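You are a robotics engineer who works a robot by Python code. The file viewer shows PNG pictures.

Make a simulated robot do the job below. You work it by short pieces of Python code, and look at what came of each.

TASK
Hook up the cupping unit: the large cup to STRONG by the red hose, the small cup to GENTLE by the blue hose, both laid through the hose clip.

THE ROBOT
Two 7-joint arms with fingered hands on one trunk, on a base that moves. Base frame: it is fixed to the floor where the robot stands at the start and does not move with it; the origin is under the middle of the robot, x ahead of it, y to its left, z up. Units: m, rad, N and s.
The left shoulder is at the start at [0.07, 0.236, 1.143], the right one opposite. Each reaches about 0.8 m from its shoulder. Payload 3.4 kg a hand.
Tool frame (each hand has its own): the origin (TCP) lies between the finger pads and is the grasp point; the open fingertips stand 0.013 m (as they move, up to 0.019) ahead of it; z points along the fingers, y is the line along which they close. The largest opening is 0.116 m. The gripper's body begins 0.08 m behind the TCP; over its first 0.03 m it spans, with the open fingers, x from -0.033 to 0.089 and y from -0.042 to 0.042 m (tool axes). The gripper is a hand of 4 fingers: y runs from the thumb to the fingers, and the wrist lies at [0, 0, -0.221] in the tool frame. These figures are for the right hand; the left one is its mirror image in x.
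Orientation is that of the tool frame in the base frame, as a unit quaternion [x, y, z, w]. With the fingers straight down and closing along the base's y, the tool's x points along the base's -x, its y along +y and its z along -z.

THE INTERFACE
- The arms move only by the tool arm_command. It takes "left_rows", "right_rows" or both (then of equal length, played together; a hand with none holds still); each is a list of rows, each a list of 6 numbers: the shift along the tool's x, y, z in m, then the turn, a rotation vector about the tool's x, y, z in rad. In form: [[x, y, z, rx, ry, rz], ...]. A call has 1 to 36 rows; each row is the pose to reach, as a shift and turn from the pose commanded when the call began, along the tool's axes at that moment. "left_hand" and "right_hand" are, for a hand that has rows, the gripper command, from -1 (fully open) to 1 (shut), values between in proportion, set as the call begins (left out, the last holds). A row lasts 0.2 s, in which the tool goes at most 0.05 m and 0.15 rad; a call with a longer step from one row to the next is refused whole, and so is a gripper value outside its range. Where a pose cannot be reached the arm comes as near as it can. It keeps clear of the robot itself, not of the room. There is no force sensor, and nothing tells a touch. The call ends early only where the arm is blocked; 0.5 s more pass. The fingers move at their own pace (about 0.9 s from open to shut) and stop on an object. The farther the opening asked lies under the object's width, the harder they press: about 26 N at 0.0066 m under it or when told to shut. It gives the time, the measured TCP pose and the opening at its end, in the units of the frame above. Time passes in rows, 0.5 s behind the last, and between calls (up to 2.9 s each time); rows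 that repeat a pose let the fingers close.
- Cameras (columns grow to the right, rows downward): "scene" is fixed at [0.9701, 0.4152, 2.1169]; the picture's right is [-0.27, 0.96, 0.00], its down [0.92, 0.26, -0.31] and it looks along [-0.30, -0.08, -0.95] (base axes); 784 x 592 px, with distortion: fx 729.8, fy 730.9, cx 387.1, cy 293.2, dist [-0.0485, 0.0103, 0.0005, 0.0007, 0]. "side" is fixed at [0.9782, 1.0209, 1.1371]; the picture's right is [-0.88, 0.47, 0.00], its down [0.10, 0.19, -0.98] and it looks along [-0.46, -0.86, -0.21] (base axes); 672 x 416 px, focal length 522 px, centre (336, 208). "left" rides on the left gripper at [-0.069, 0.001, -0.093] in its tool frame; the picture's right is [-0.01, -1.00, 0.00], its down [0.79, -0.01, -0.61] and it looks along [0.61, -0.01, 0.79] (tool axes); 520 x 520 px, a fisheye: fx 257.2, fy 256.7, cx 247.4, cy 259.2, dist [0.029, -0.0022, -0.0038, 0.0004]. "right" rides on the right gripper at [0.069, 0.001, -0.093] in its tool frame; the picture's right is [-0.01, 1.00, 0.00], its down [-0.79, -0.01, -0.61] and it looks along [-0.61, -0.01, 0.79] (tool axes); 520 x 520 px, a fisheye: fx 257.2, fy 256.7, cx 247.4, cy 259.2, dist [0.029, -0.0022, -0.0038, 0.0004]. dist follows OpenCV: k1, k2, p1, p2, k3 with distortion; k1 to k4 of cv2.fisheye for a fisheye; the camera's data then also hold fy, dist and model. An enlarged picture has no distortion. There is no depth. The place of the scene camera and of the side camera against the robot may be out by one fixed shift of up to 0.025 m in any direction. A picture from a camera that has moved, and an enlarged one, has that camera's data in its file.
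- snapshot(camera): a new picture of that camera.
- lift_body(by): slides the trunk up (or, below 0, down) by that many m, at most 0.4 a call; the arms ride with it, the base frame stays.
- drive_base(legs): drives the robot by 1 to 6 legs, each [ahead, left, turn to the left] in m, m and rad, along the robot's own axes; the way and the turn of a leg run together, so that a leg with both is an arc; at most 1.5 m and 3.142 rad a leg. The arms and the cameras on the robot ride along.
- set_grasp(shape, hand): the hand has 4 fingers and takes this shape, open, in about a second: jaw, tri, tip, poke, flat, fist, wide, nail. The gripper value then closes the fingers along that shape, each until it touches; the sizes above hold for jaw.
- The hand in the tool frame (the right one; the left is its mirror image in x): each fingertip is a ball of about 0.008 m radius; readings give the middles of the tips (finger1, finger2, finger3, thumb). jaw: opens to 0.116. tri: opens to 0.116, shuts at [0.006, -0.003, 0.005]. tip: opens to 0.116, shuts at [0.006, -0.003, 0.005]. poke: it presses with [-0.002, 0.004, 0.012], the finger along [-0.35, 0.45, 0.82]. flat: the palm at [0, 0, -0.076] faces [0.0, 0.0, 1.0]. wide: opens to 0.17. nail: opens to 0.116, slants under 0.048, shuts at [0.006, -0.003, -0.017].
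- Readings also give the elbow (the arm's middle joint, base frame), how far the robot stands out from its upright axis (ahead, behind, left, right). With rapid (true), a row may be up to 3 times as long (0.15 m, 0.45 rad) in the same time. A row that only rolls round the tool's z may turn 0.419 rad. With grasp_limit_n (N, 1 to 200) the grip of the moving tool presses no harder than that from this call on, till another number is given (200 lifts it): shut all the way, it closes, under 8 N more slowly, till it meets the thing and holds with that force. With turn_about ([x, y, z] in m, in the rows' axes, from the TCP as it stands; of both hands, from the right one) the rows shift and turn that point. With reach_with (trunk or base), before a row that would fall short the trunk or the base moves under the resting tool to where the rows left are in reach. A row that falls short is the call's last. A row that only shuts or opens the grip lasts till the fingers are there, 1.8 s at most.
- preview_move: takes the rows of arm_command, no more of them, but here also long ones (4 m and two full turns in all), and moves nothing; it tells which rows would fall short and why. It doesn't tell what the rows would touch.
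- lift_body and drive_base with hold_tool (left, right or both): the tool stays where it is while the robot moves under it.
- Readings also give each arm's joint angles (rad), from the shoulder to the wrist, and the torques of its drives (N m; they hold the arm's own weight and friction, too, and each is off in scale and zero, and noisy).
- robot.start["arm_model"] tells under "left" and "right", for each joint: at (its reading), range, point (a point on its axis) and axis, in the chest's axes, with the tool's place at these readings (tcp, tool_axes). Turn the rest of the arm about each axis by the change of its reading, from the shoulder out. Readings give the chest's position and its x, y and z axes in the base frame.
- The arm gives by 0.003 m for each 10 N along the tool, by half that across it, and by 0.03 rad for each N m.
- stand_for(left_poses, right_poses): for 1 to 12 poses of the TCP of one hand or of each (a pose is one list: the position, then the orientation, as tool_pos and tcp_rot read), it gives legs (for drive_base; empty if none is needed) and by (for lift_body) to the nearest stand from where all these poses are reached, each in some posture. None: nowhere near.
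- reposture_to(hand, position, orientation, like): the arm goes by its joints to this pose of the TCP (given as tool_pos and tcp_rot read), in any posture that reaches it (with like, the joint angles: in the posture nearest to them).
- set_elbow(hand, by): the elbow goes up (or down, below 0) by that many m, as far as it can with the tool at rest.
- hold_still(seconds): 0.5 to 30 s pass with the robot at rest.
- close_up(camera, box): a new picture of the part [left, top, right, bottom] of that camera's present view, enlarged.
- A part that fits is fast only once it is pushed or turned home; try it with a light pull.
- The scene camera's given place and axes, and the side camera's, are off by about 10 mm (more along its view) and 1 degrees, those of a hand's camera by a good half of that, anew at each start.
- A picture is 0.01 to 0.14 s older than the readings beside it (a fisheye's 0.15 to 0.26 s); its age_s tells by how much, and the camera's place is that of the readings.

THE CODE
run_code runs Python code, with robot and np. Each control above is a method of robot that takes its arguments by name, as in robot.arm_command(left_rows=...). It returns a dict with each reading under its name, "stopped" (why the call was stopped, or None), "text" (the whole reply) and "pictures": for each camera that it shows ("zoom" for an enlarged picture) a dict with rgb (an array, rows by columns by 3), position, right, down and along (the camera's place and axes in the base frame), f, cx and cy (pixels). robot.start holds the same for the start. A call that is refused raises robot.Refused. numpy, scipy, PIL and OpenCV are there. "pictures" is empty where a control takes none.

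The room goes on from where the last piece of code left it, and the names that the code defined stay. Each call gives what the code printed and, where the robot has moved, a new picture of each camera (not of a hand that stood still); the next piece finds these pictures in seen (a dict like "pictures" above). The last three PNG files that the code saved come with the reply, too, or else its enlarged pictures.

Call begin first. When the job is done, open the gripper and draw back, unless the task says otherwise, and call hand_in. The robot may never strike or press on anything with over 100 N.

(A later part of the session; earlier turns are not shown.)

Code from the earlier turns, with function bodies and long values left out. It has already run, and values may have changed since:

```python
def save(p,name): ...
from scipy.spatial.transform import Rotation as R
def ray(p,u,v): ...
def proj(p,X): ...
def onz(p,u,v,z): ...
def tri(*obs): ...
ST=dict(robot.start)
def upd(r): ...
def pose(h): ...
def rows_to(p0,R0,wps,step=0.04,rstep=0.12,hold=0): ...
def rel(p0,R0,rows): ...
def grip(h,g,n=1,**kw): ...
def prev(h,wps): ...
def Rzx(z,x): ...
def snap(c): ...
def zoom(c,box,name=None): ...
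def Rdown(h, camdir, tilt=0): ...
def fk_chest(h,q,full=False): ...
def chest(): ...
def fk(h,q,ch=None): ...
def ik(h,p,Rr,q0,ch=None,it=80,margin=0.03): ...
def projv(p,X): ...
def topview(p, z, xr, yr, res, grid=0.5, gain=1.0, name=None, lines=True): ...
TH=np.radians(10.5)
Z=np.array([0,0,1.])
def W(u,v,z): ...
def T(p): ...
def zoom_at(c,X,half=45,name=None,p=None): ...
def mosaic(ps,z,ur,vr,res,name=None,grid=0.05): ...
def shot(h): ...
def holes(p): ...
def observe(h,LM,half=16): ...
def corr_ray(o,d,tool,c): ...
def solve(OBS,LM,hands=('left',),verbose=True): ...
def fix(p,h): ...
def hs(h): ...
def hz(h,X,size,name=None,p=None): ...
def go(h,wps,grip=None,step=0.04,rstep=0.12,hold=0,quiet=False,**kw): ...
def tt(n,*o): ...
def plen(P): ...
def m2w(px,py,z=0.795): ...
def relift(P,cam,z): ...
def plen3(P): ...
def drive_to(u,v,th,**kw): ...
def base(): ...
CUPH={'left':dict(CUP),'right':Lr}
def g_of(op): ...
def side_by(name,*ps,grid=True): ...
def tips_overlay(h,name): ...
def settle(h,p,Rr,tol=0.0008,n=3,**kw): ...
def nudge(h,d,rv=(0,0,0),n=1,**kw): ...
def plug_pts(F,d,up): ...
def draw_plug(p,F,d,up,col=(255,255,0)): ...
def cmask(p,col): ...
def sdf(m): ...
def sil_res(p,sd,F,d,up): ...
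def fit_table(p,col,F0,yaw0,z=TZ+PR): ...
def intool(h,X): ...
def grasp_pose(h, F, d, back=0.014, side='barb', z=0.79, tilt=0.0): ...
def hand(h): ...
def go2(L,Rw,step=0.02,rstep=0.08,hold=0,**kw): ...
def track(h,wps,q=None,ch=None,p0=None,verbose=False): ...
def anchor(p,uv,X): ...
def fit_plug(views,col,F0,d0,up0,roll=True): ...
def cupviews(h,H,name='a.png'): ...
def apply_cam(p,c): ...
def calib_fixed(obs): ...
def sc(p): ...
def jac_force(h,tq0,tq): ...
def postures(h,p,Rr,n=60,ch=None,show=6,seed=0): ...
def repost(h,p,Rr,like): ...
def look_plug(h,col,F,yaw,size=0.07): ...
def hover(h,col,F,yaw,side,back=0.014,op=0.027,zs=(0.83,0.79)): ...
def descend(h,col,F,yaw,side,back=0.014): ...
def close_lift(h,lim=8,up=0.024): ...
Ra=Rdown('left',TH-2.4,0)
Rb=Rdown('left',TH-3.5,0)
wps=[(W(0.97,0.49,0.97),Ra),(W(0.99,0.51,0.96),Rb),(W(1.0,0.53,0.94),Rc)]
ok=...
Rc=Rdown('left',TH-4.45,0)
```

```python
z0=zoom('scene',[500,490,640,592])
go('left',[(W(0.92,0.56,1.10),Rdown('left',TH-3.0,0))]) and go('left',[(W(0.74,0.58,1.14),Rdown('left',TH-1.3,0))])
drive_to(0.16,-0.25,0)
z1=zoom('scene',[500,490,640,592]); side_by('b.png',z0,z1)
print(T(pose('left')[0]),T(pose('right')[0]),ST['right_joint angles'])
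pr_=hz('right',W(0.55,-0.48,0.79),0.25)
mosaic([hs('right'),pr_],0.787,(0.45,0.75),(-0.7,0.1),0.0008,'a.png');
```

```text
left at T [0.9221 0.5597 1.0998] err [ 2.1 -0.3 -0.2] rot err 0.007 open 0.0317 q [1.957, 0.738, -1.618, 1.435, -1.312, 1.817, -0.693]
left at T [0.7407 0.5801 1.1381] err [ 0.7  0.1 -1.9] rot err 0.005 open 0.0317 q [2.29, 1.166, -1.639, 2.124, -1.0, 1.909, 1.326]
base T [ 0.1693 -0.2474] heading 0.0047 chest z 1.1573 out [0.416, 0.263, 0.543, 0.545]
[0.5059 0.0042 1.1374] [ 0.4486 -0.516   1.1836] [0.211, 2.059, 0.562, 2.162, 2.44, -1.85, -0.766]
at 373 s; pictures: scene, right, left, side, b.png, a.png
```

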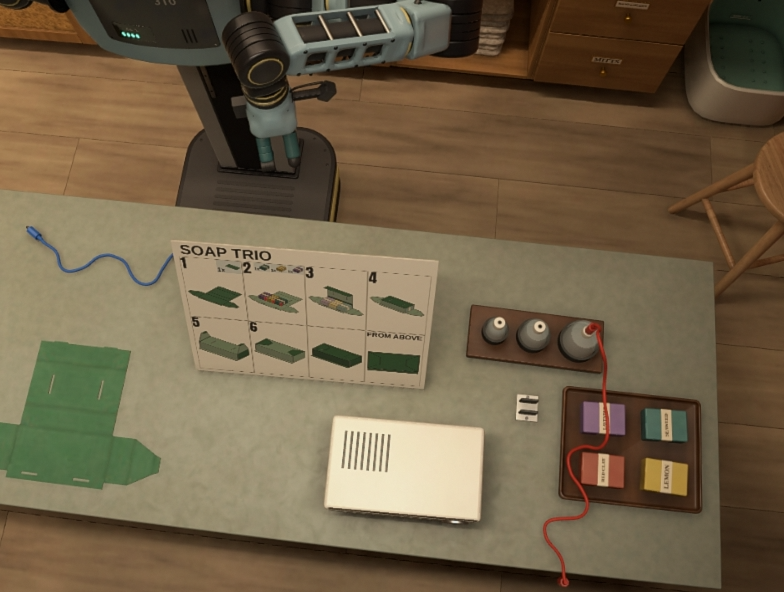

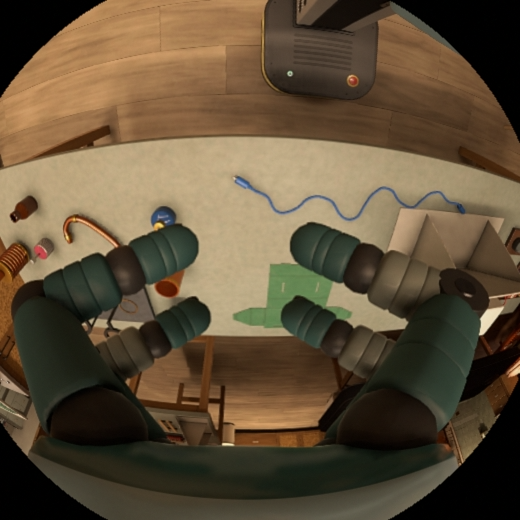

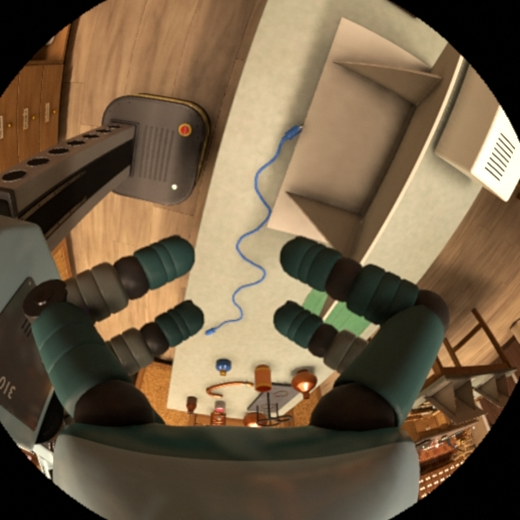

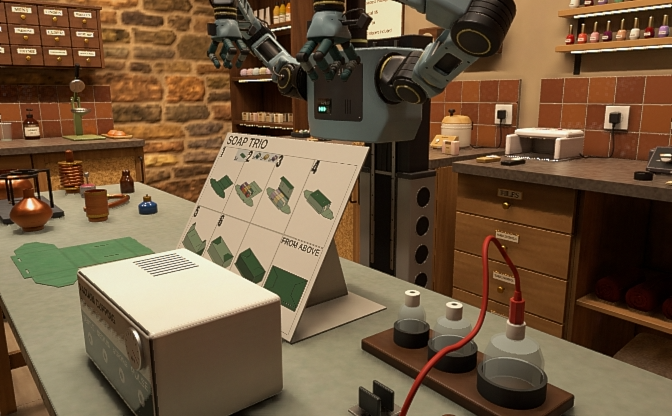

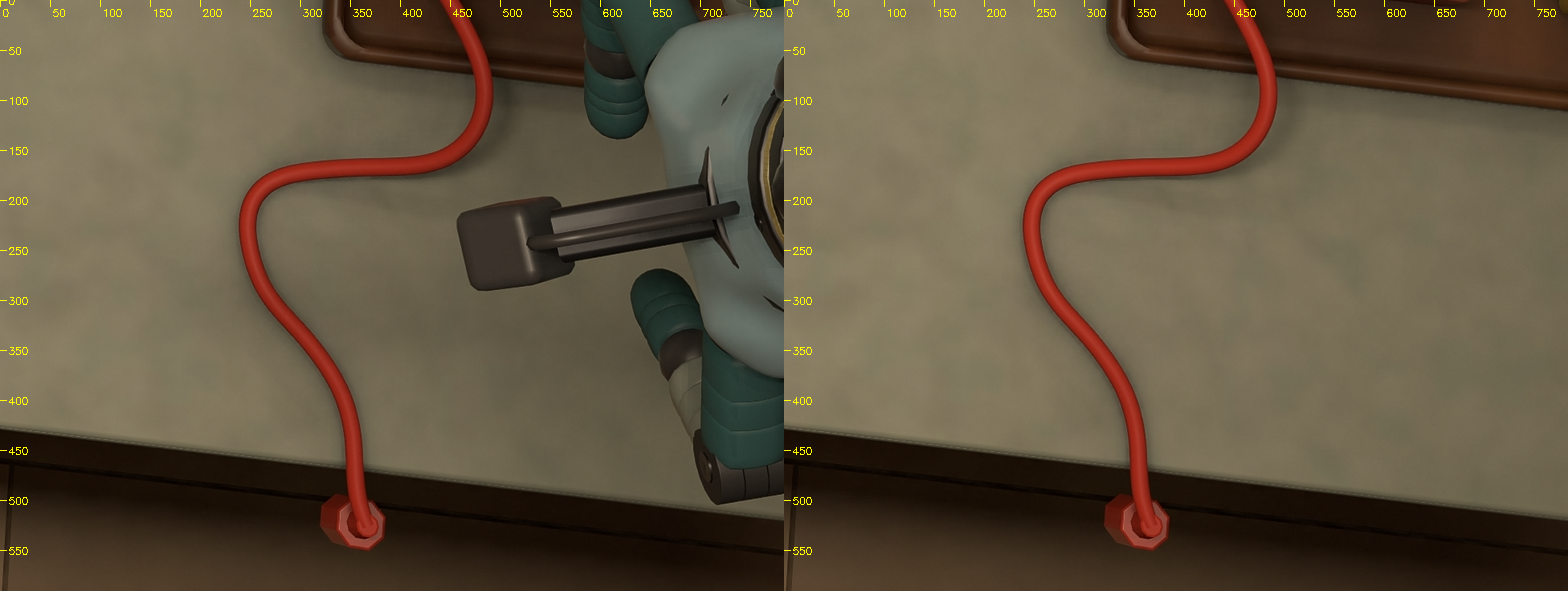

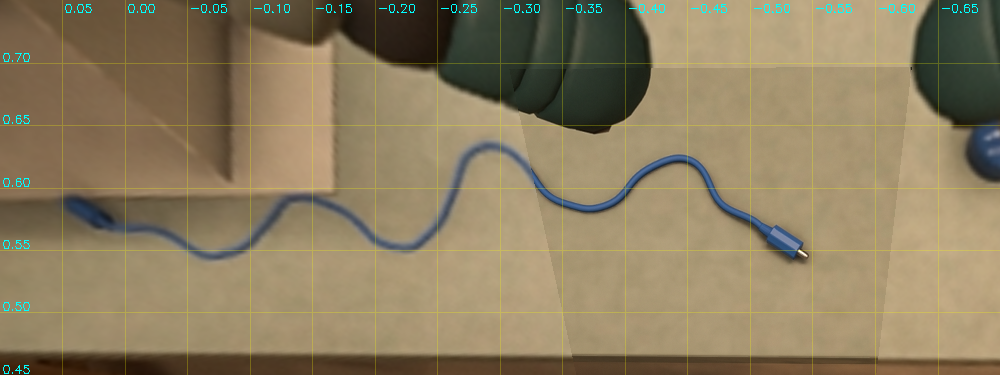

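```python
go('left',[(W(0.45,0.08,1.14),Rdown('left',TH-1.0,0))])
Rh=Rdown('right',TH+0.99,0); ph=W(0.52,-0.50,1.05)
q,e=ik('right',ph,Rh,[1.8,1.0,-1.6,2.1,-1.3,1.6,1.3]); print(q,e)
go('right',[(W(0.50,-0.52,1.12),Rdown('right',TH+0.3,0))])
repost('right',ph,Rh,q)
upd(robot.lift_body(by=-0.06))
go('right',[(W(0.565,-0.51,0.90),Rh)],grip=g_of(0.027),grasp_limit_n=200)
Fq,dq,yq=hover('right','blue',W(0.549,-0.539,0),TH-2.15,'barb')
```

```text
left at T [0.4569 0.067  1.1423] err [  6.9 -13.    2.3] rot err 0.031 open 0.0317 q [2.897, 1.419, -2.159, 2.225, -0.951, 2.023, 1.429]
[ 1.9553  1.2831 -1.5597  2.248  -1.2423  1.7959  1.5893] 2.136027195777604e-05
right at T [ 0.4974 -0.5224  1.121 ] err [-2.6 -2.4  1. ] rot err 0.007 open 0.0305 q [-0.007, 2.037, 0.538, 2.183, 2.251, -1.688, -1.084]
right T [ 0.5195 -0.4992  1.0497] q [1.801, 1.293, -1.408, 2.264, -1.269, 1.822, 1.604] elbow [ 0.3418 -0.735   1.1884]
right at T [ 0.5641 -0.5107  0.8985] err [-0.9 -0.7 -1.5] rot err 0.005 open 0.0264 q [1.58, 1.272, -1.524, 2.171, -1.536, 1.618, 1.489]
right at T [ 0.5675 -0.5099  0.8315] err [0.4 1.5 1.5] rot err 0.008 open 0.0265 q [1.442, 1.25, -1.599, 2.142, -1.691, 1.464, 1.48]
blue F [ 0.5506 -0.5381  0.7875] yawT -2.128 med res 0.36
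in tool [ 0.033  -0.001   0.0439]
right at T [ 0.5702 -0.5097  0.7903] err [2.1 0.4 0.3] rot err 0.006 open 0.0265 q [1.36, 1.22, -1.642, 2.096, -1.772, 1.374, 1.466]
blue F [ 0.5508 -0.5382  0.7875] yawT -2.12 med res 0.45
in tool [0.0344 0.0012 0.0028]
at 385 s; pictures: scene, right, left, side, a.png
```

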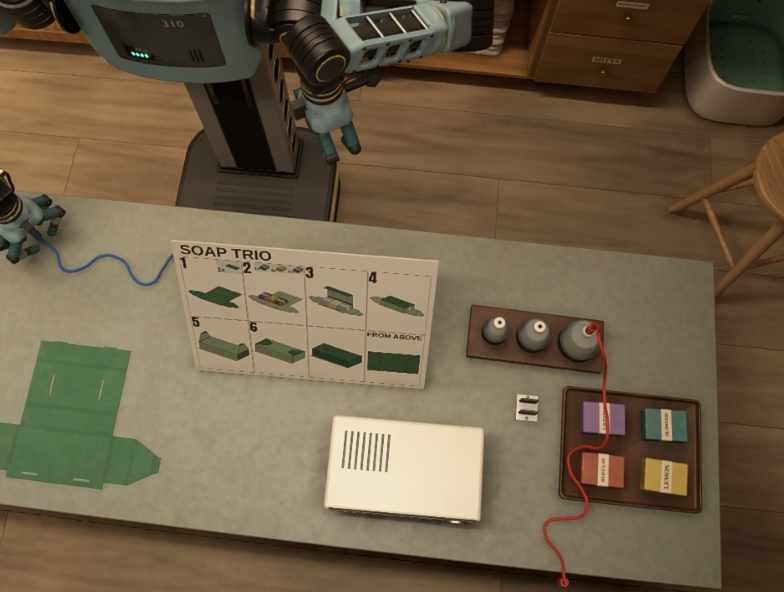

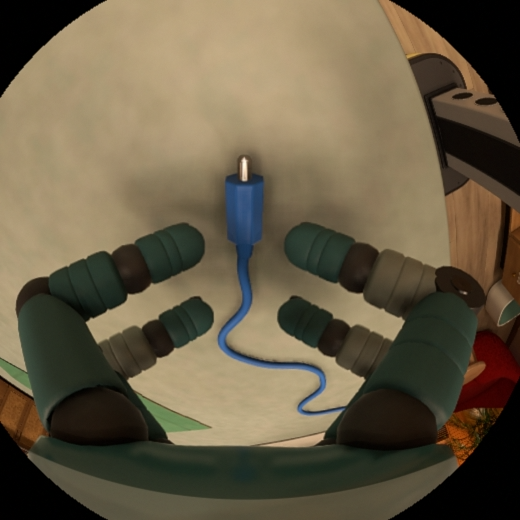

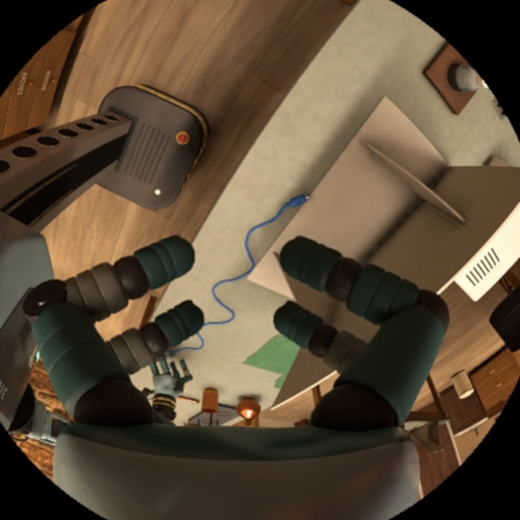

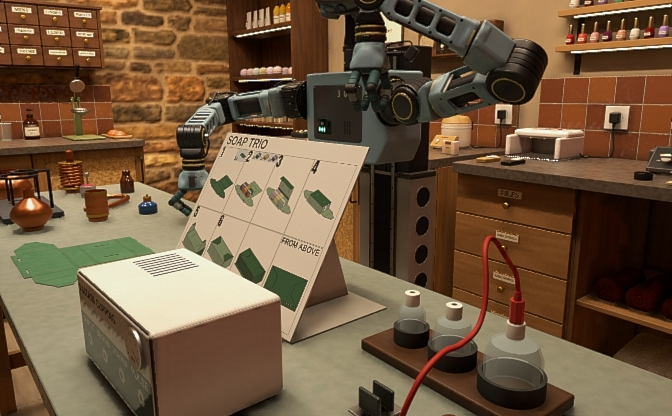

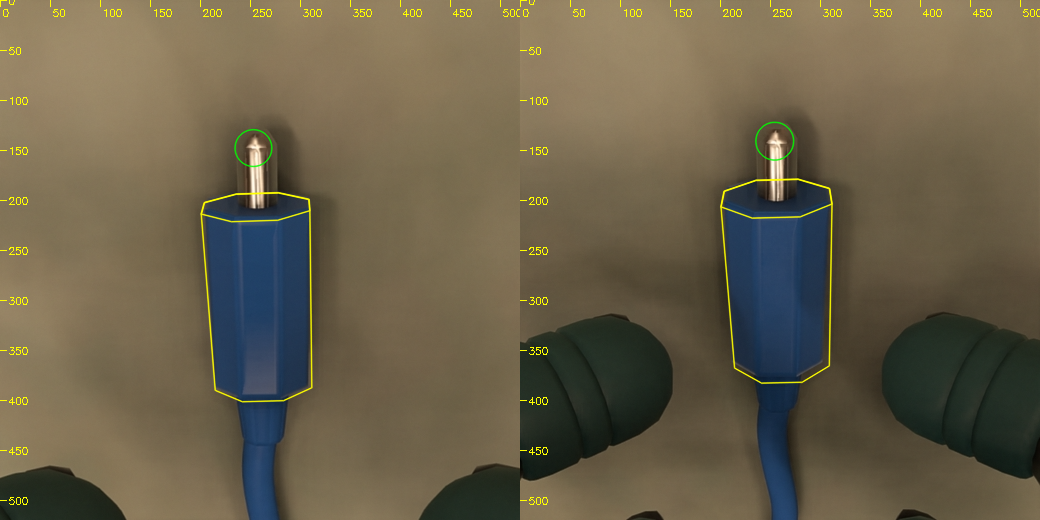

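```python
Fq,dq,yq=descend('right','blue',Fq,yq,'barb',0.015)
close_lift('right')
```

```text
blue F [ 0.5526 -0.5365  0.7875] yawT -2.145 med res 0.15
right T [ 0.5707 -0.5073  0.7724] open 0.0265 tips [[18.9, 21.3, -18.2], [-19.0, 22.9, -18.0], [-19.4, -21.8, -16.7], [18.2, -20.5, -16.5]] tq [9.23, 0.53, 5.95, 0.22, 0.0, 0.0, -0.05]
right T [ 0.5701 -0.5067  0.7712] open 0.0275 tips [[18.9, 21.3, -18.2], [-19.3, 21.1, -17.7], [-19.2, -20.4, -17.9], [18.4, -21.5, -18.7]] tq [7.58, 0.22, 4.97, -0.16, -0.21, -0.45, -0.07]
blue F [ 0.5511 -0.5363  0.7875] yawT -2.159 med res 0.17
in tool [ 0.0352 -0.0001 -0.0163]
right T [ 0.5719 -0.5064  0.7703] open 0.0091 tips [[18.6, 12.6, -19.5], [-19.6, 8.1, -18.1], [-18.9, -7.8, -18.5], [18.6, -13.2, -19.1]] tq [8.04, 0.57, 4.52, 0.1, -0.05, 0.06, -0.07]
right T [ 0.5706 -0.5056  0.794 ] open 0.0089 tips [[18.6, 12.6, -19.5], [-19.6, 8.1, -18.1], [-18.9, -7.8, -18.5], [18.6, -13.2, -19.1]] tq [9.76, 0.43, 5.99, 0.29, 0.13, 0.05, -0.09]
at 391 s; pictures: scene, right, side, a.png, b.png
```

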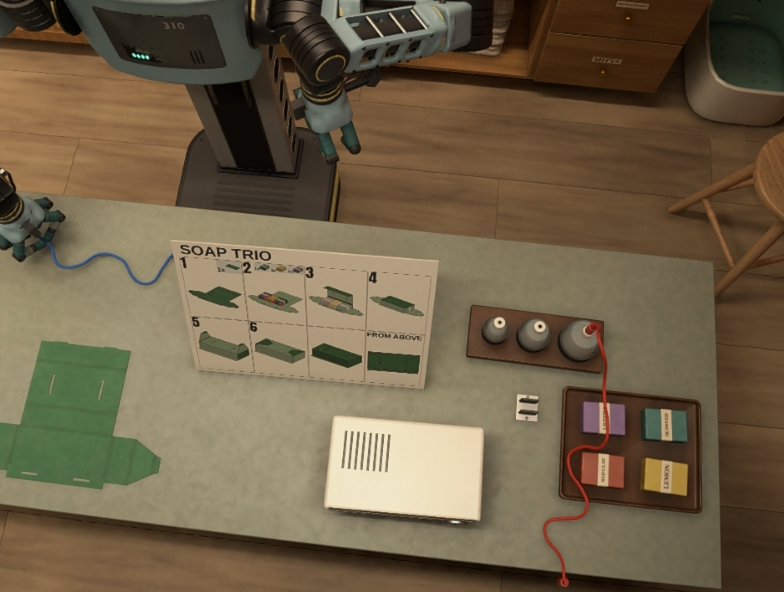

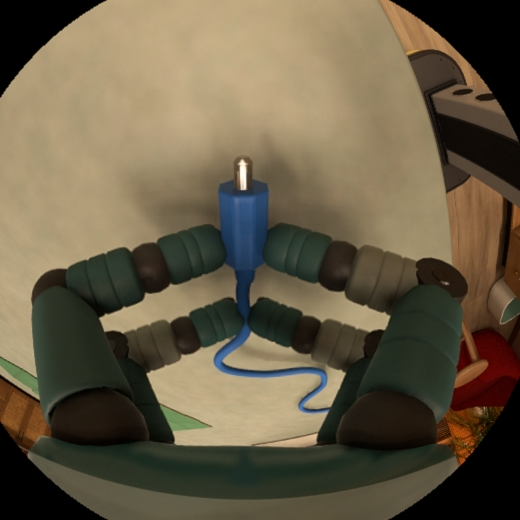

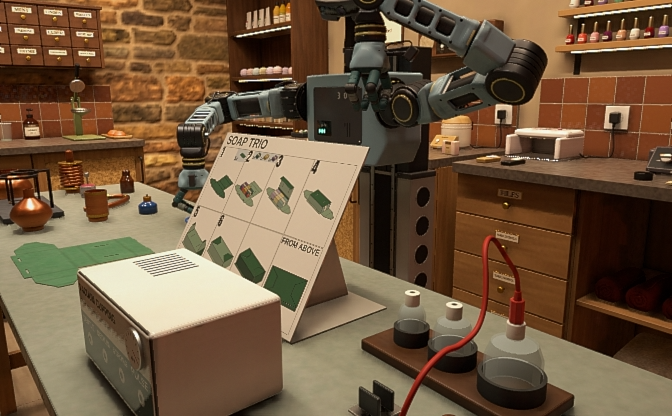

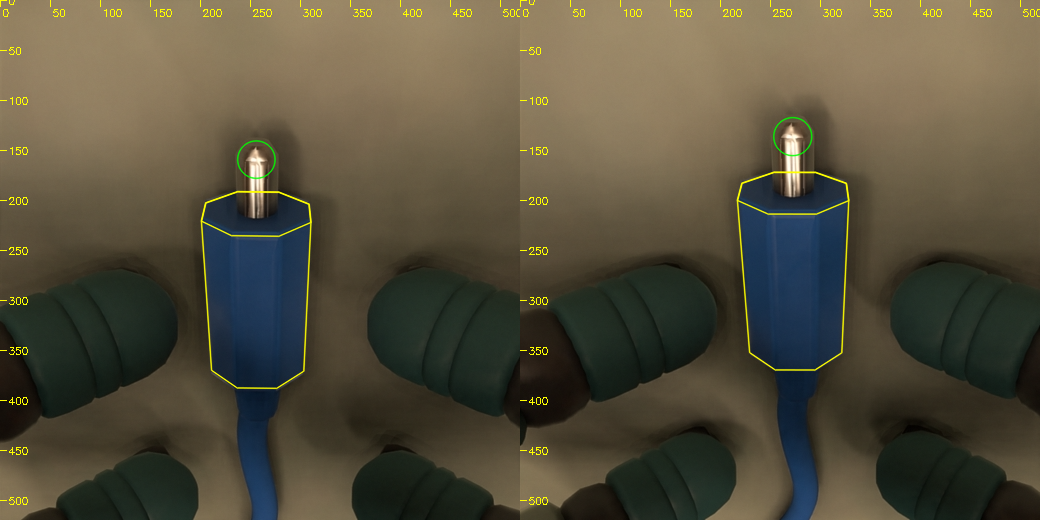

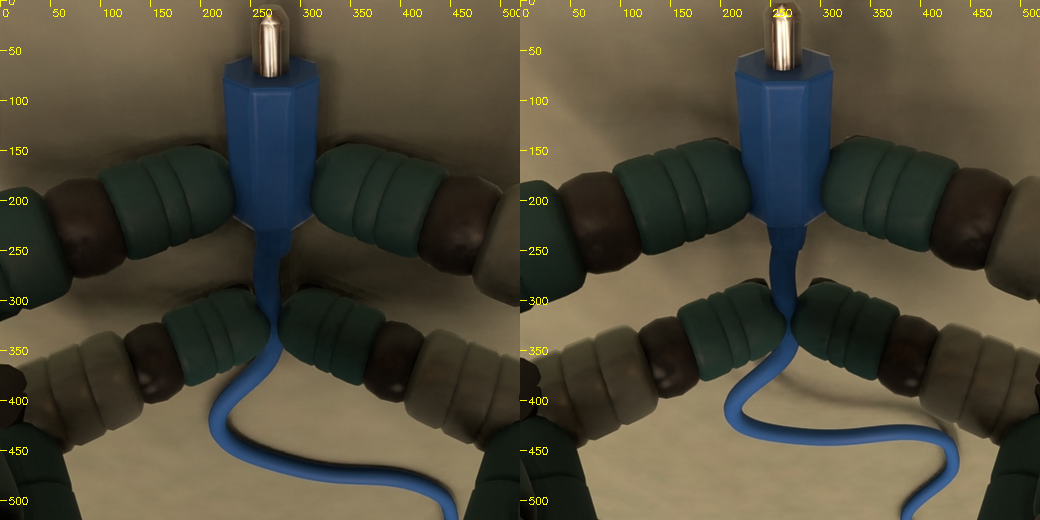

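```python
Rr=pose('right')[1]
Ri2=Rdown('right',TH+0.75,np.pi/2)
go('right',[(W(0.57,-0.45,0.98),Rdown('right',TH+0.9,0.2))],step=0.02)
upd(robot.lift_body(by=0.32)); base()
wps=[(W(0.58,-0.40,1.42),Rdown('right',TH+0.75,0.9)),(W(0.60,-0.36,1.52),Ri2)]
track('right',wps); prev('right',wps);
```

```text
right at T [ 0.5704 -0.4501  0.9812] err [ 0.4 -0.1  1.2] rot err 0.005 open 0.0089 q [1.761, 1.203, -1.426, 2.194, -1.347, 1.592, 1.695]
base T [ 0.1694 -0.2474] heading 0.0047 chest z 1.4208 out [0.462, 0.263, 0.572, 0.546]
[ 1.87  1.52 -1.39  2.48 -1.91  0.38  2.27] worst 0.0174 maxstep 0.16 min|q6| 0.38 elbow [ 0.28 -0.75  1.44] wrist [ 0.46 -0.52  1.53]
right hand would fall short: row 2 (row 2: joint 4 at its end (1 is at the shoulder); short by 0.064 m and 0.384 rad; the last pose is in reach with the trunk moved by -0.05 m; with reach_with the robot looks for a place from which the rows are in reach)
right fingertips at the last pose, as now bent (base frame): [[0.633, -0.254, 1.502], [0.637, -0.256, 1.54], [0.65, -0.265, 1.54], [0.654, -0.269, 1.503]]
at 399 s; pictures: scene, right, left, side
```

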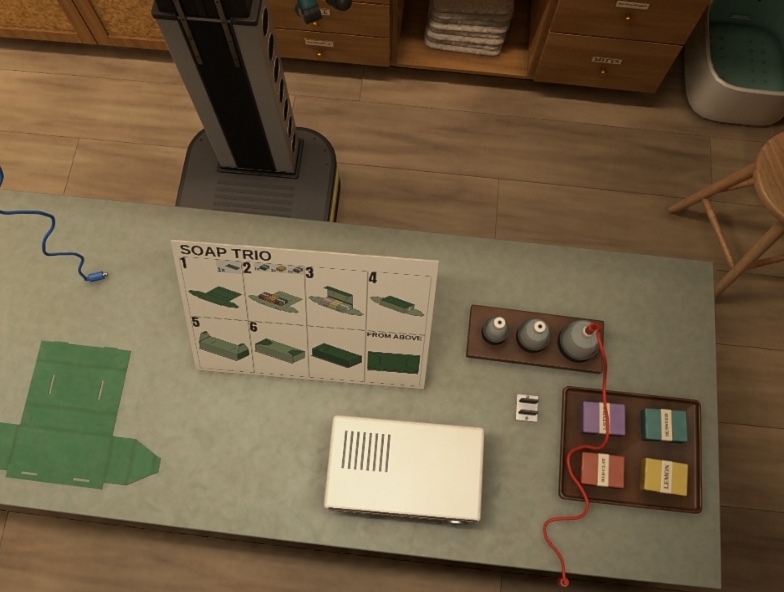

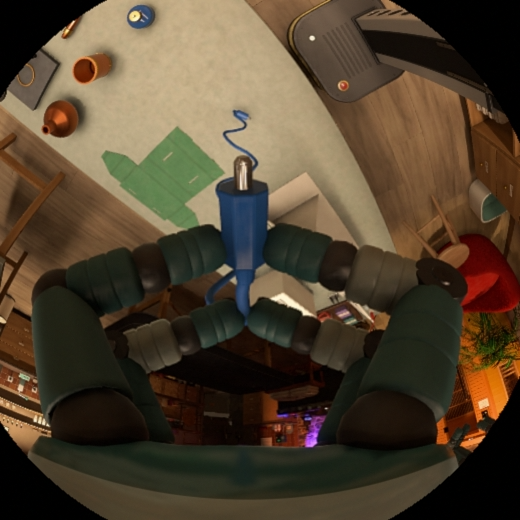

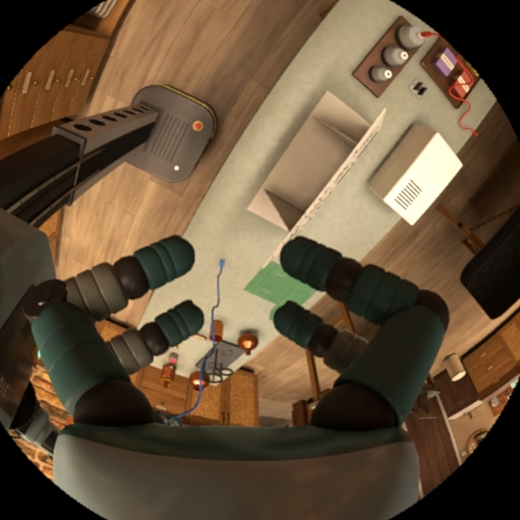

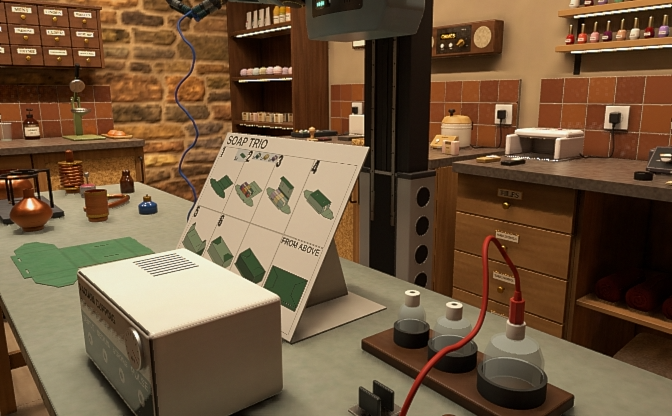

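```python
drive_to(0.04,-0.25,0,hold_tool='right'); hand('right')
wps=[(W(0.58,-0.42,1.42),Rdown('right',TH+0.75,0.9)),(W(0.58,-0.40,1.53),Ri2)]
track('right',wps); prev('right',wps);
```

```text
base T [ 0.0448 -0.2469] heading -0.0003 chest z 1.4193 out [0.593, 0.263, 0.572, 0.493]
right T [ 0.573  -0.4488  1.3004] open 0.0089 tips [[18.6, 12.6, -19.5], [-19.6, 8.1, -18.1], [-18.9, -7.8, -18.5], [18.6, -13.2, -19.1]] tq [13.68, -0.38, 6.86, -0.9, 0.03, -0.21, -0.08]
[ 1.56  1.34 -1.18  2.13 -1.61  0.33  1.81] worst 0.0002 maxstep 0.08 min|q6| 0.33 elbow [ 0.2  -0.74  1.43] wrist [ 0.42 -0.55  1.53]
every row is in reach
right fingertips at the last pose, as now bent (base frame): [[0.62, -0.296, 1.511], [0.624, -0.299, 1.549], [0.637, -0.308, 1.549], [0.641, -0.312, 1.512]]
at 407 s; pictures: scene, left, side
```

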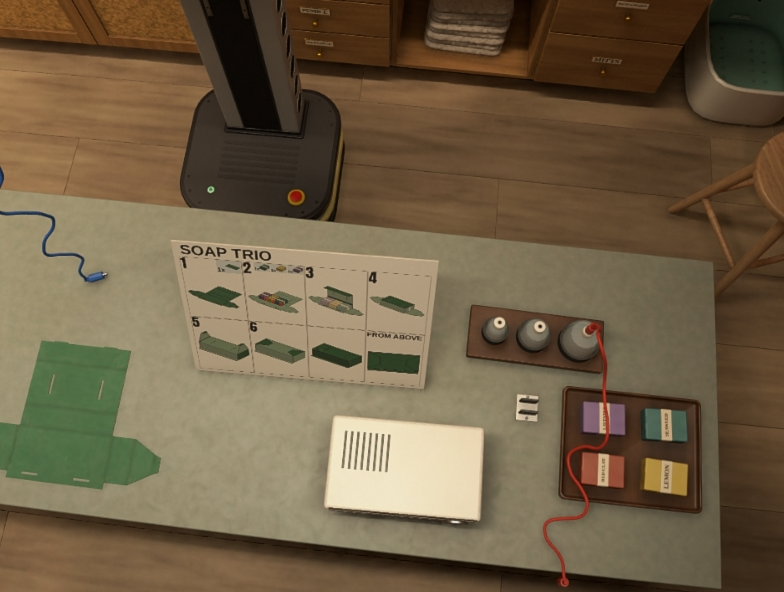

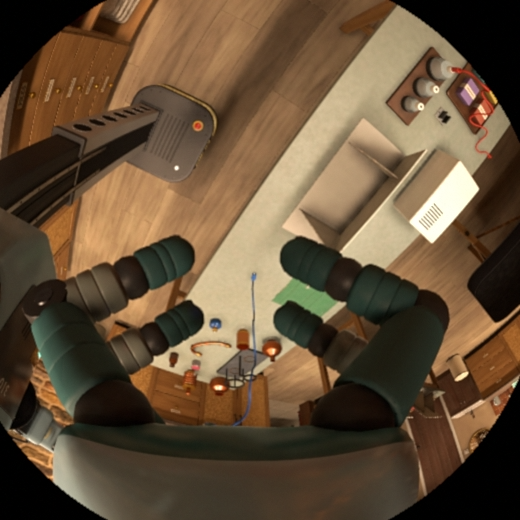

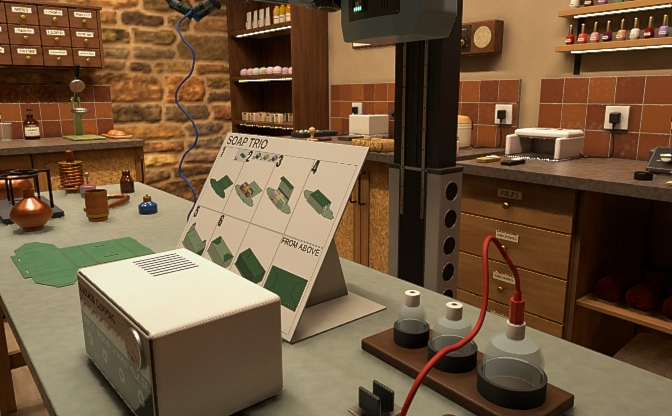

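```python
Rt_=Rdown('right',TH+0.75,1.2)
wps=[(W(0.58,-0.43,1.42),Rdown('right',TH+0.75,0.7)),(W(0.56,-0.42,1.68),Rt_)]
track('right',wps); prev('right',wps)
go('right',wps,step=0.015,rstep=0.06); upd(robot.hold_still(seconds=3)); hand('right')
```

```text
[ 2.04  0.92 -1.03  1.52 -1.31  1.27  1.66] worst 0.0 maxstep 0.05 min|q6| 1.27 elbow [ 0.27 -0.68  1.52] wrist [ 0.41 -0.56  1.76]
every row is in reach
right fingertips at the last pose, as now bent (base frame): [[0.6, -0.325, 1.669], [0.613, -0.316, 1.704], [0.626, -0.325, 1.704], [0.621, -0.34, 1.67]]
right at T [ 0.5562 -0.4212  1.679 ] err [-3.8 -1.2 -1. ] rot err 0.003 open 0.0088 q [2.025, 0.927, -0.995, 1.546, -1.319, 1.285, 1.672]
right T [ 0.556  -0.4213  1.679 ] open 0.0088 tips [[18.6, 12.6, -19.5], [-19.6, 8.1, -18.1], [-18.9, -7.8, -18.5], [18.6, -13.2, -19.1]] tq [10.38, -2.3, 4.84, -1.52, -0.04, -0.9, -0.1]
at 421 s; pictures: scene, right, side
```

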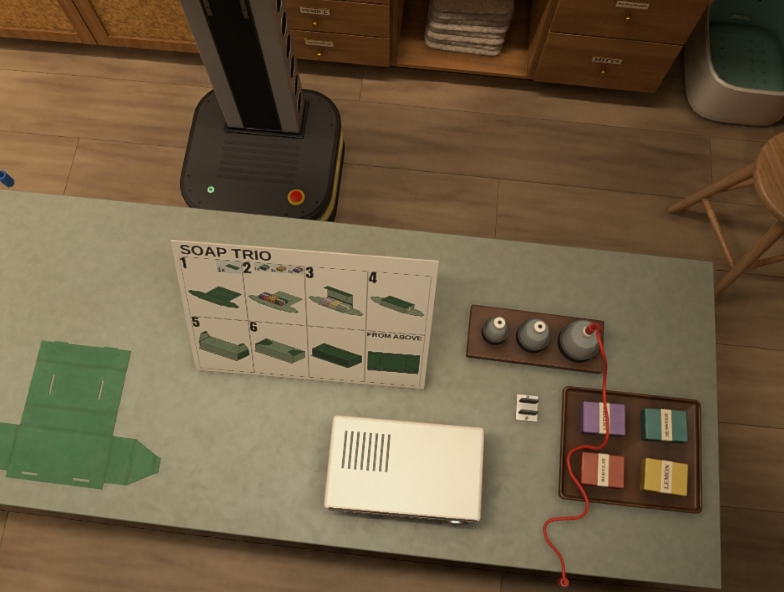

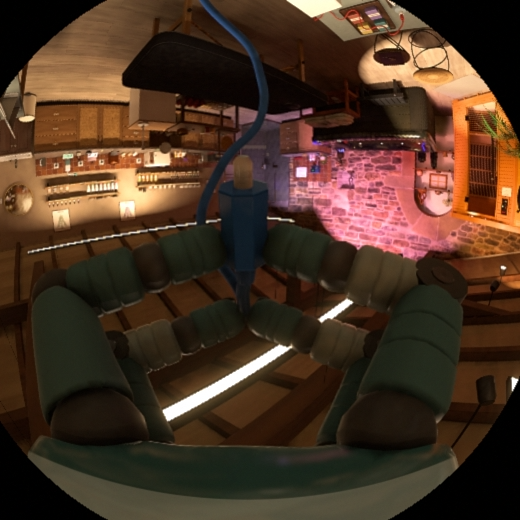

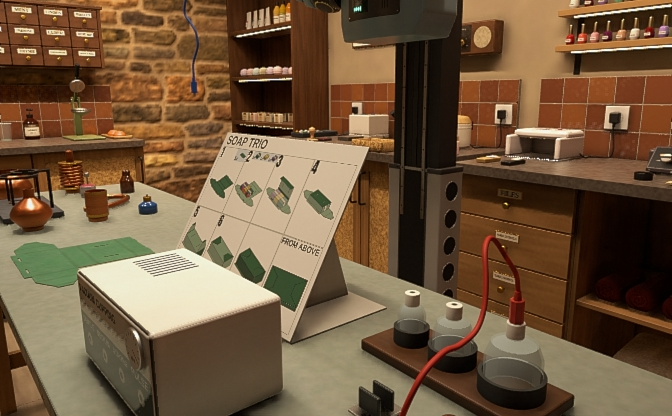

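```python
drive_to(0.06,0.15,0); drive_to(0.14,0.52,0); upd(robot.hold_still(seconds=3)); hand('right')
Rt2=Rdown('right',TH+0.6,1.4)
wps=[(W(0.78,0.40,1.60),Rt2),(W(0.88,0.44,1.48),Rt2)]
track('right',wps); prev('right',wps)
go('right',wps,step=0.012,rstep=0.06); upd(robot.hold_still(seconds=4)); hand('right')
```

```text
base T [0.0601 0.1513] heading -0.0033 chest z 1.4188 out [0.538, 0.263, 0.571, 0.514]
base T [0.1411 0.5216] heading -0.0103 chest z 1.4191 out [0.538, 0.263, 0.571, 0.515]
right T [0.6559 0.3383 1.6799] open 0.0088 tips [[18.6, 12.6, -19.5], [-19.6, 8.1, -18.1], [-18.9, -7.8, -18.5], [18.6, -13.2, -19.1]] tq [10.13, -2.15, 4.62, -1.53, -0.06, -0.91, -0.09]
[ 1.59  0.57 -1.28  1.27 -1.83  0.48  1.75] worst 0.0001 maxstep 0.07 min|q6| 0.48 elbow [0.46 0.15 1.43] wrist [0.7  0.32 1.52]
every row is in reach
right fingertips at the last pose, as now bent (base frame): [[0.76, 0.588, 1.464], [0.769, 0.59, 1.501], [0.78, 0.578, 1.501], [0.778, 0.57, 1.465]]
right at T [0.8789 0.4427 1.4783] err [-1.1  2.7 -1.7] rot err 0.004 open 0.0088 q [1.557, 0.585, -1.246, 1.309, -1.89, 0.482, 1.782]
right T [0.8792 0.4428 1.4783] open 0.0088 tips [[18.6, 12.6, -19.5], [-19.6, 8.1, -18.1], [-18.9, -7.8, -18.5], [18.6, -13.2, -19.1]] tq [15.53, -0.05, 6.77, 0.44, -0.07, -0.91, -0.11]
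at 442 s; pictures: scene, right, left, side
```

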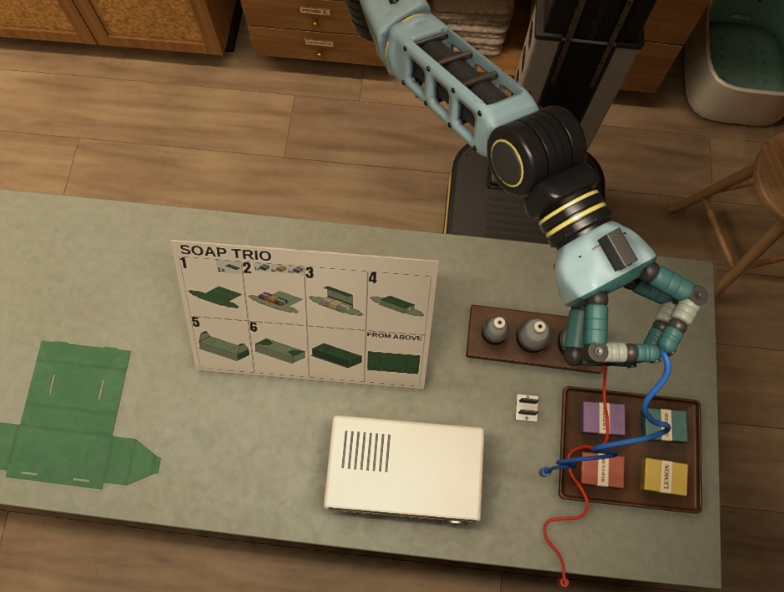

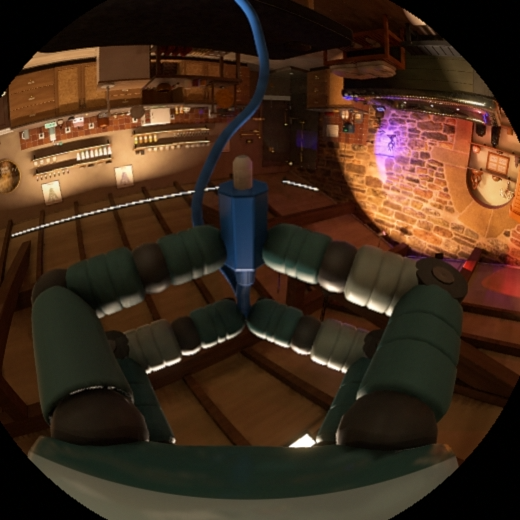

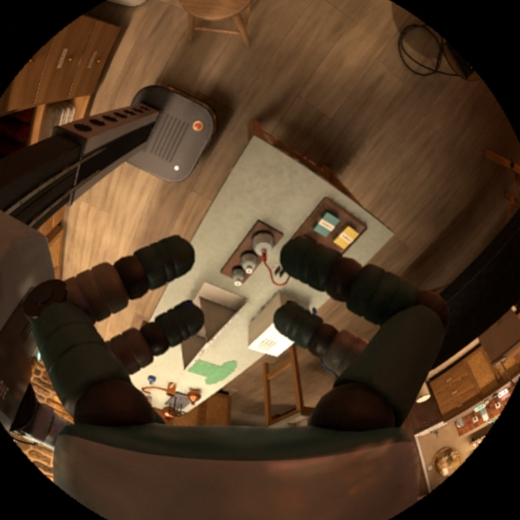

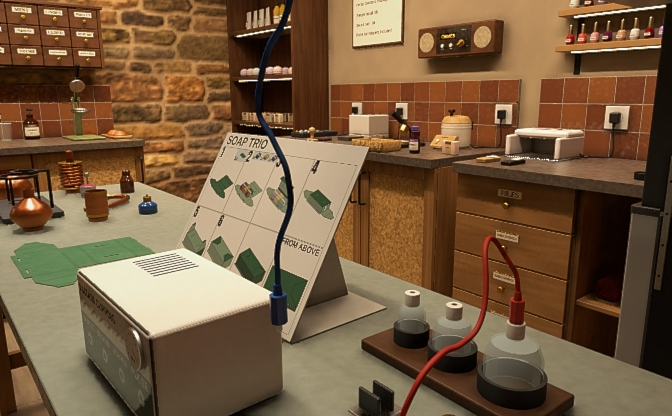

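```python
def ch_at(u,v,z,th=0): return W(u,v,z), R.from_rotvec([0,0,TH+th]).as_matrix()
HS=CUPH['right']['S']
for ya in (0.3,0.55):
  Ri2=Rdown('right',TH+ya,np.pi/2); zd2=Ri2.apply([0,0,1]); pf2=HS+zd2*0.0175+Z*0.037
  for (u,v,z) in [(0.14,0.52,1.10),(0.14,0.40,1.10),(0.14,0.30,1.10),(0.08,0.35,1.10),(0.14,0.35,1.2)]:
    q,e=ik('right',pf2,Ri2,[1.4,0.6,-1.5,1.9,-2.0,0.6,1.9],ch_at(u,v,z)); pts=fk('right',q,ch_at(u,v,z))[2]
    print(ya,(u,v,z),np.round(q,2),round(e,4),'elbow',np.round(T(pts[3]),2),'wrist',np.round(T(pts[5]),2))
```

```text
0.3 (0.14, 0.52, 1.1) [-0.2   0.08 -0.17  2.14 -2.81  0.37  1.31] 0.0001 elbow [0.18 0.26 0.83] wrist [0.47 0.32 0.91]
0.3 (0.14, 0.4, 1.1) [-0.24 -0.37 -0.3   1.98 -2.83  0.31  0.85] 0.0087 elbow [0.17 0.27 0.85] wrist [0.47 0.31 0.9 ]
0.3 (0.14, 0.3, 1.1) [-0.16 -0.37 -0.43  1.74 -2.83  0.1   0.86] 0.0459 elbow [0.19 0.17 0.85] wrist [0.48 0.28 0.87]
0.3 (0.08, 0.35, 1.1) [ 0.04 -0.37 -0.28  1.65 -2.83  0.21  0.92] 0.0265 elbow [0.18 0.22 0.85] wrist [0.48 0.3  0.89]
0.3 (0.14, 0.35, 1.2) [-0.18 -0.34 -0.36  1.58 -2.81 -0.05  0.86] 0.0001 elbow [0.19 0.21 0.94] wrist [0.47 0.32 0.91]
0.55 (0.14, 0.52, 1.1) [-0.01  0.69 -0.38  2.07 -2.83  0.17  1.89] 0.0001 elbow [0.23 0.12 0.88] wrist [0.49 0.27 0.91]
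0.55 (0.14, 0.4, 1.1) [-0.02  0.11 -0.43  1.99 -2.83  0.37  1.37] 0.0 elbow [0.23 0.14 0.83] wrist [0.49 0.27 0.91]
0.55 (0.14, 0.3, 1.1) [-0.09 -0.36 -0.44  1.8  -2.83  0.36  0.92] 0.0001 elbow [0.21 0.17 0.85] wrist [0.49 0.27 0.91]
0.55 (0.08, 0.35, 1.1) [ 0.19 -0.07 -0.45  1.68 -2.83  0.33  1.3 ] 0.0 elbow [0.22 0.14 0.84] wrist [0.49 0.27 0.91]
0.55 (0.14, 0.35, 1.2) [-0.01  0.03 -0.54  1.62 -2.81  0.03  1.26] 0.0 elbow [0.23 0.12 0.93] wrist [0.49 0.27 0.91]
at 442 s; pictures: none, as the robot has not moved
```

```python
for ya in (0.3,0.5):
  Ri2=Rdown('right',TH+ya,np.pi/2); zd2=Ri2.apply([0,0,1]); pf2=HS+zd2*0.0175+Z*0.037
  for (u,v,z) in [(0.14,0.40,0.92),(0.14,0.30,0.92),(0.14,0.30,0.97),(0.14,0.2,0.95)]:
    q,e=ik('right',pf2,Ri2,[1.56,0.58,-1.3,1.6,-1.8,0.6,1.7],ch_at(u,v,z)); pts=fk('right',q,ch_at(u,v,z))[2]
    print(ya,(u,v,z),np.round(q,2),round(e,4),'elbow',np.round(T(pts[3]),2),'wrist',np.round(T(pts[5]),2))
```

```text
0.3 (0.14, 0.4, 0.92) [ 1.62  0.69 -1.46  2.21 -2.83  1.23  2.97] 0.0534 elbow [0.44 0.01 0.93] wrist [0.48 0.31 0.96]
0.3 (0.14, 0.3, 0.92) [ 1.65  0.3  -1.48  1.94 -2.83  1.34  2.97] 0.0612 elbow [0.48 0.01 0.94] wrist [0.48 0.31 0.97]
0.3 (0.14, 0.3, 0.97) [ 1.61  0.3  -1.53  1.93 -2.83  1.31  2.97] 0.0838 elbow [0.48 0.01 0.98] wrist [0.49 0.31 1.  ]
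0.3 (0.14, 0.2, 0.95) [ 1.66 -0.09 -1.54  1.54 -2.83  1.32  2.97] 0.0767 elbow [0.48 0.01 0.97] wrist [0.49 0.32 0.98]
0.5 (0.14, 0.4, 0.92) [ 0.19 -0.37 -0.22  2.22 -2.83  1.    1.09] 0.0248 elbow [0.28 0.27 0.68] wrist [0.5  0.26 0.89]
0.5 (0.14, 0.3, 0.92) [ 1.64  0.43 -1.5   2.   -2.83  1.07  2.97] 0.052 elbow [ 0.47 -0.03  0.94] wrist [0.49 0.28 0.96]
0.5 (0.14, 0.3, 0.97) [ 0.08 -0.37 -0.4   1.98 -2.83  0.64  1.02] 0.0498 elbow [0.25 0.17 0.72] wrist [0.51 0.24 0.87]
0.5 (0.14, 0.2, 0.95) [ 1.64  0.05 -1.55  1.65 -2.83  1.09  2.97] 0.0684 elbow [ 0.48 -0.02  0.97] wrist [0.5  0.28 0.98]
at 442 s; pictures: none, as the robot has not moved
```

```python
go('right',[(W(0.86,0.44,1.56),Rt2)],step=0.015)
q=np.array(ST['right_joint angles']); ql=q.copy(); ql[4]+=np.pi; ql[5]*=-1; ql[6]-=np.pi
p,Rr=pose('right'); repost('right',p,Rr,ql); upd(robot.hold_still(seconds=4)); hand('right')
Ri2=Rdown('right',TH+0.25,np.pi/2); zd2=Ri2.apply([0,0,1]); pf2=HS+zd2*0.0175+Z*0.037
for (u,v,z) in [(0.14,0.52,1.08),(0.10,0.45,1.08),(0.10,0.45,1.0)]:
    q,e=ik('right',pf2,Ri2,[1.4,0.6,-1.5,1.9,-0.2,-0.9,0.2],ch_at(u,v,z)); pts=fk('right',q,ch_at(u,v,z))[2]
    print((u,v,z),np.round(q,2),round(e,4),'elbow',np.round(T(pts[3]),2),'wrist',np.round(T(pts[5]),2))
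```

```text
right at T [0.8621 0.4392 1.5628] err [ 2.1 -0.8  2.8] rot err 0.005 open 0.0088 q [1.742, 0.56, -1.234, 1.244, -1.735, 0.627, 1.726]
Traceback (most recent call last):
  File "code70", line 4, in <module>
    p,Rr=pose('right'); repost('right',p,Rr,ql); upd(robot.hold_still(seconds=4)); hand('right')
                        ~~~~~~^^^^^^^^^^^^^^^^^
  File "code51", line 3, in repost
    r=upd(robot.reposture_to(hand=h,position=[float(x) for x in p],orientation=[float(x) for x in Rr.as_quat()],like=[float(x) for x in like]))
          ~~~~~~~~~~~~~~~~~~^^^^^^^^^^^^^^^^^^^^^^^^^^^^^^^^^^^^^^^^^^^^^^^^^^^^^^^^^^^^^^^^^^^^^^^^^^^^^^^^^^^^^^^^^^^^^^^^^^^^^^^^^^^^^^^^^^
Refused: it found no way there; nothing moved
at 444 s; pictures: scene, right, side
```

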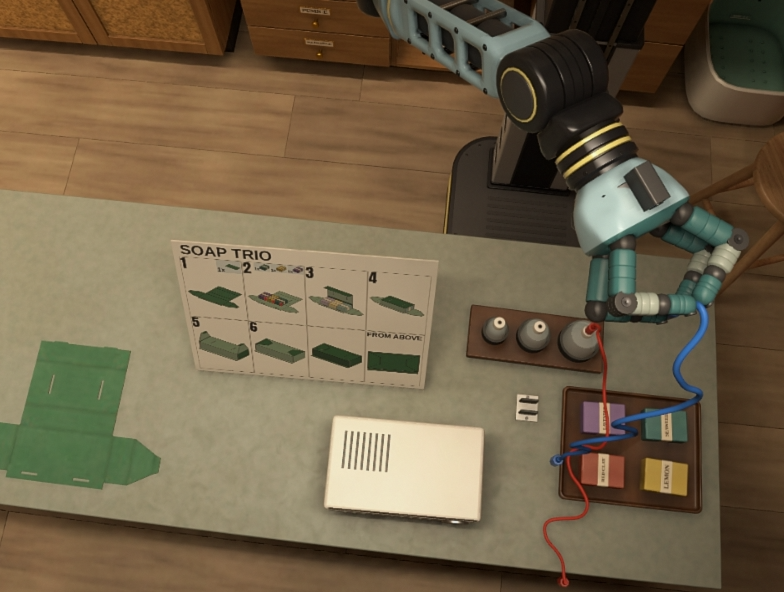

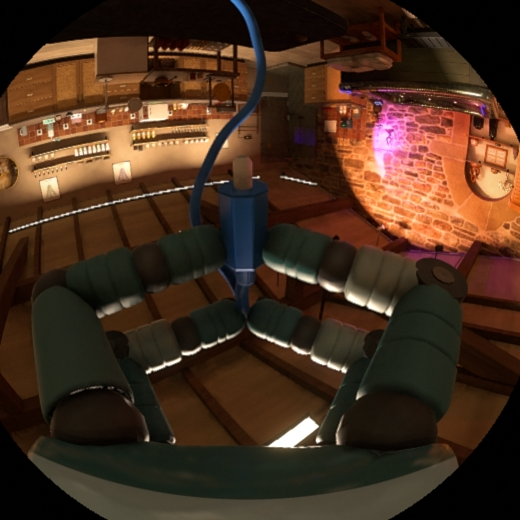

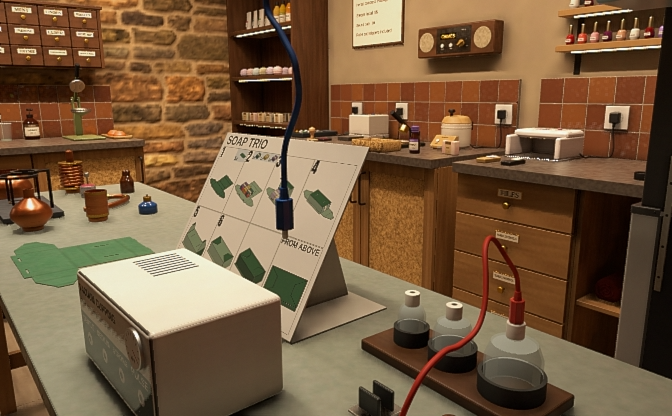

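```python
def jpath(h,qs,n=8):
    q0=np.array(ST[h+'_joint angles']); p0,R0,_=fk(h,q0); P,Rr=pose(h); dp=P-p0; dR=Rr*R0.inv(); out=[]; qa=q0
    for qb in qs:
        qb=np.array(qb,float)
        for i in range(1,n+1):
            p,Rq,_=fk(h,qa+(qb-qa)*i/n); out.append((p+dp,dR*Rq))
        qa=qb
    return out
q=np.array(ST['right_joint angles']); qa=q.copy(); qa[4]=0; qa[5]=0.5; qa[6]=q[4]+q[6]; qa[0]-=0.15; qb=qa.copy(); qb[5]=-0.55
wps=jpath('right',[qa,qb])
for p,Rr in wps[::3]+wps[-1:]: print(T(p),T(Rr.apply([0,0,1])),T(Rr.apply([1,0,0])))
prev('right',wps)
go('right',wps,step=0.012,rstep=0.05); upd(robot.hold_still(seconds=3)); hand('right'); print(ST['right_joint angles'])
```

```text
[0.8477 0.4613 1.5529] [ 0.7304  0.6606 -0.1737] [-0.1257 -0.1199 -0.9848]
[0.8038 0.5078 1.5564] [ 0.491   0.8703 -0.0371] [ 0.0067 -0.0464 -0.9989]
[0.7811 0.5153 1.59  ] [0.3545 0.9045 0.2371] [ 0.1595  0.1913 -0.9685]
[0.8313 0.4802 1.6038] [0.5717 0.7464 0.3407] [ 0.2027  0.2738 -0.9402]
[0.8892 0.4161 1.5969] [0.8337 0.4575 0.3093] [ 0.2002  0.2716 -0.9413]
[0.9188 0.3366 1.5794] [0.968  0.0986 0.2306] [ 0.1969  0.2706 -0.9423]
[0.9188 0.3366 1.5794] [0.968  0.0986 0.2306] [ 0.1969  0.2706 -0.9423]
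every row is in reach
right fingertips at the last pose, as now bent (base frame): [[0.821, 0.51, 1.559], [0.818, 0.494, 1.593], [0.824, 0.479, 1.59], [0.83, 0.485, 1.553]]
right at T [0.9166 0.336  1.5767] err [-2.2 -0.6 -2.7] rot err 0.003 open 0.0089 q [2.135, 0.518, -2.143, 1.276, -0.059, -0.583, 0.819]
right T [0.9166 0.3361 1.5767] open 0.0089 tips [[18.6, 12.6, -19.5], [-19.6, 8.1, -18.1], [-18.9, -7.8, -18.5], [18.6, -13.2, -19.1]] tq [15.34, -0.97, 5.75, -3.89, -0.4, -0.52, -0.1]
[2.135, 0.518, -2.143, 1.276, -0.059, -0.583, 0.819]
at 460 s; pictures: scene, right, side
```

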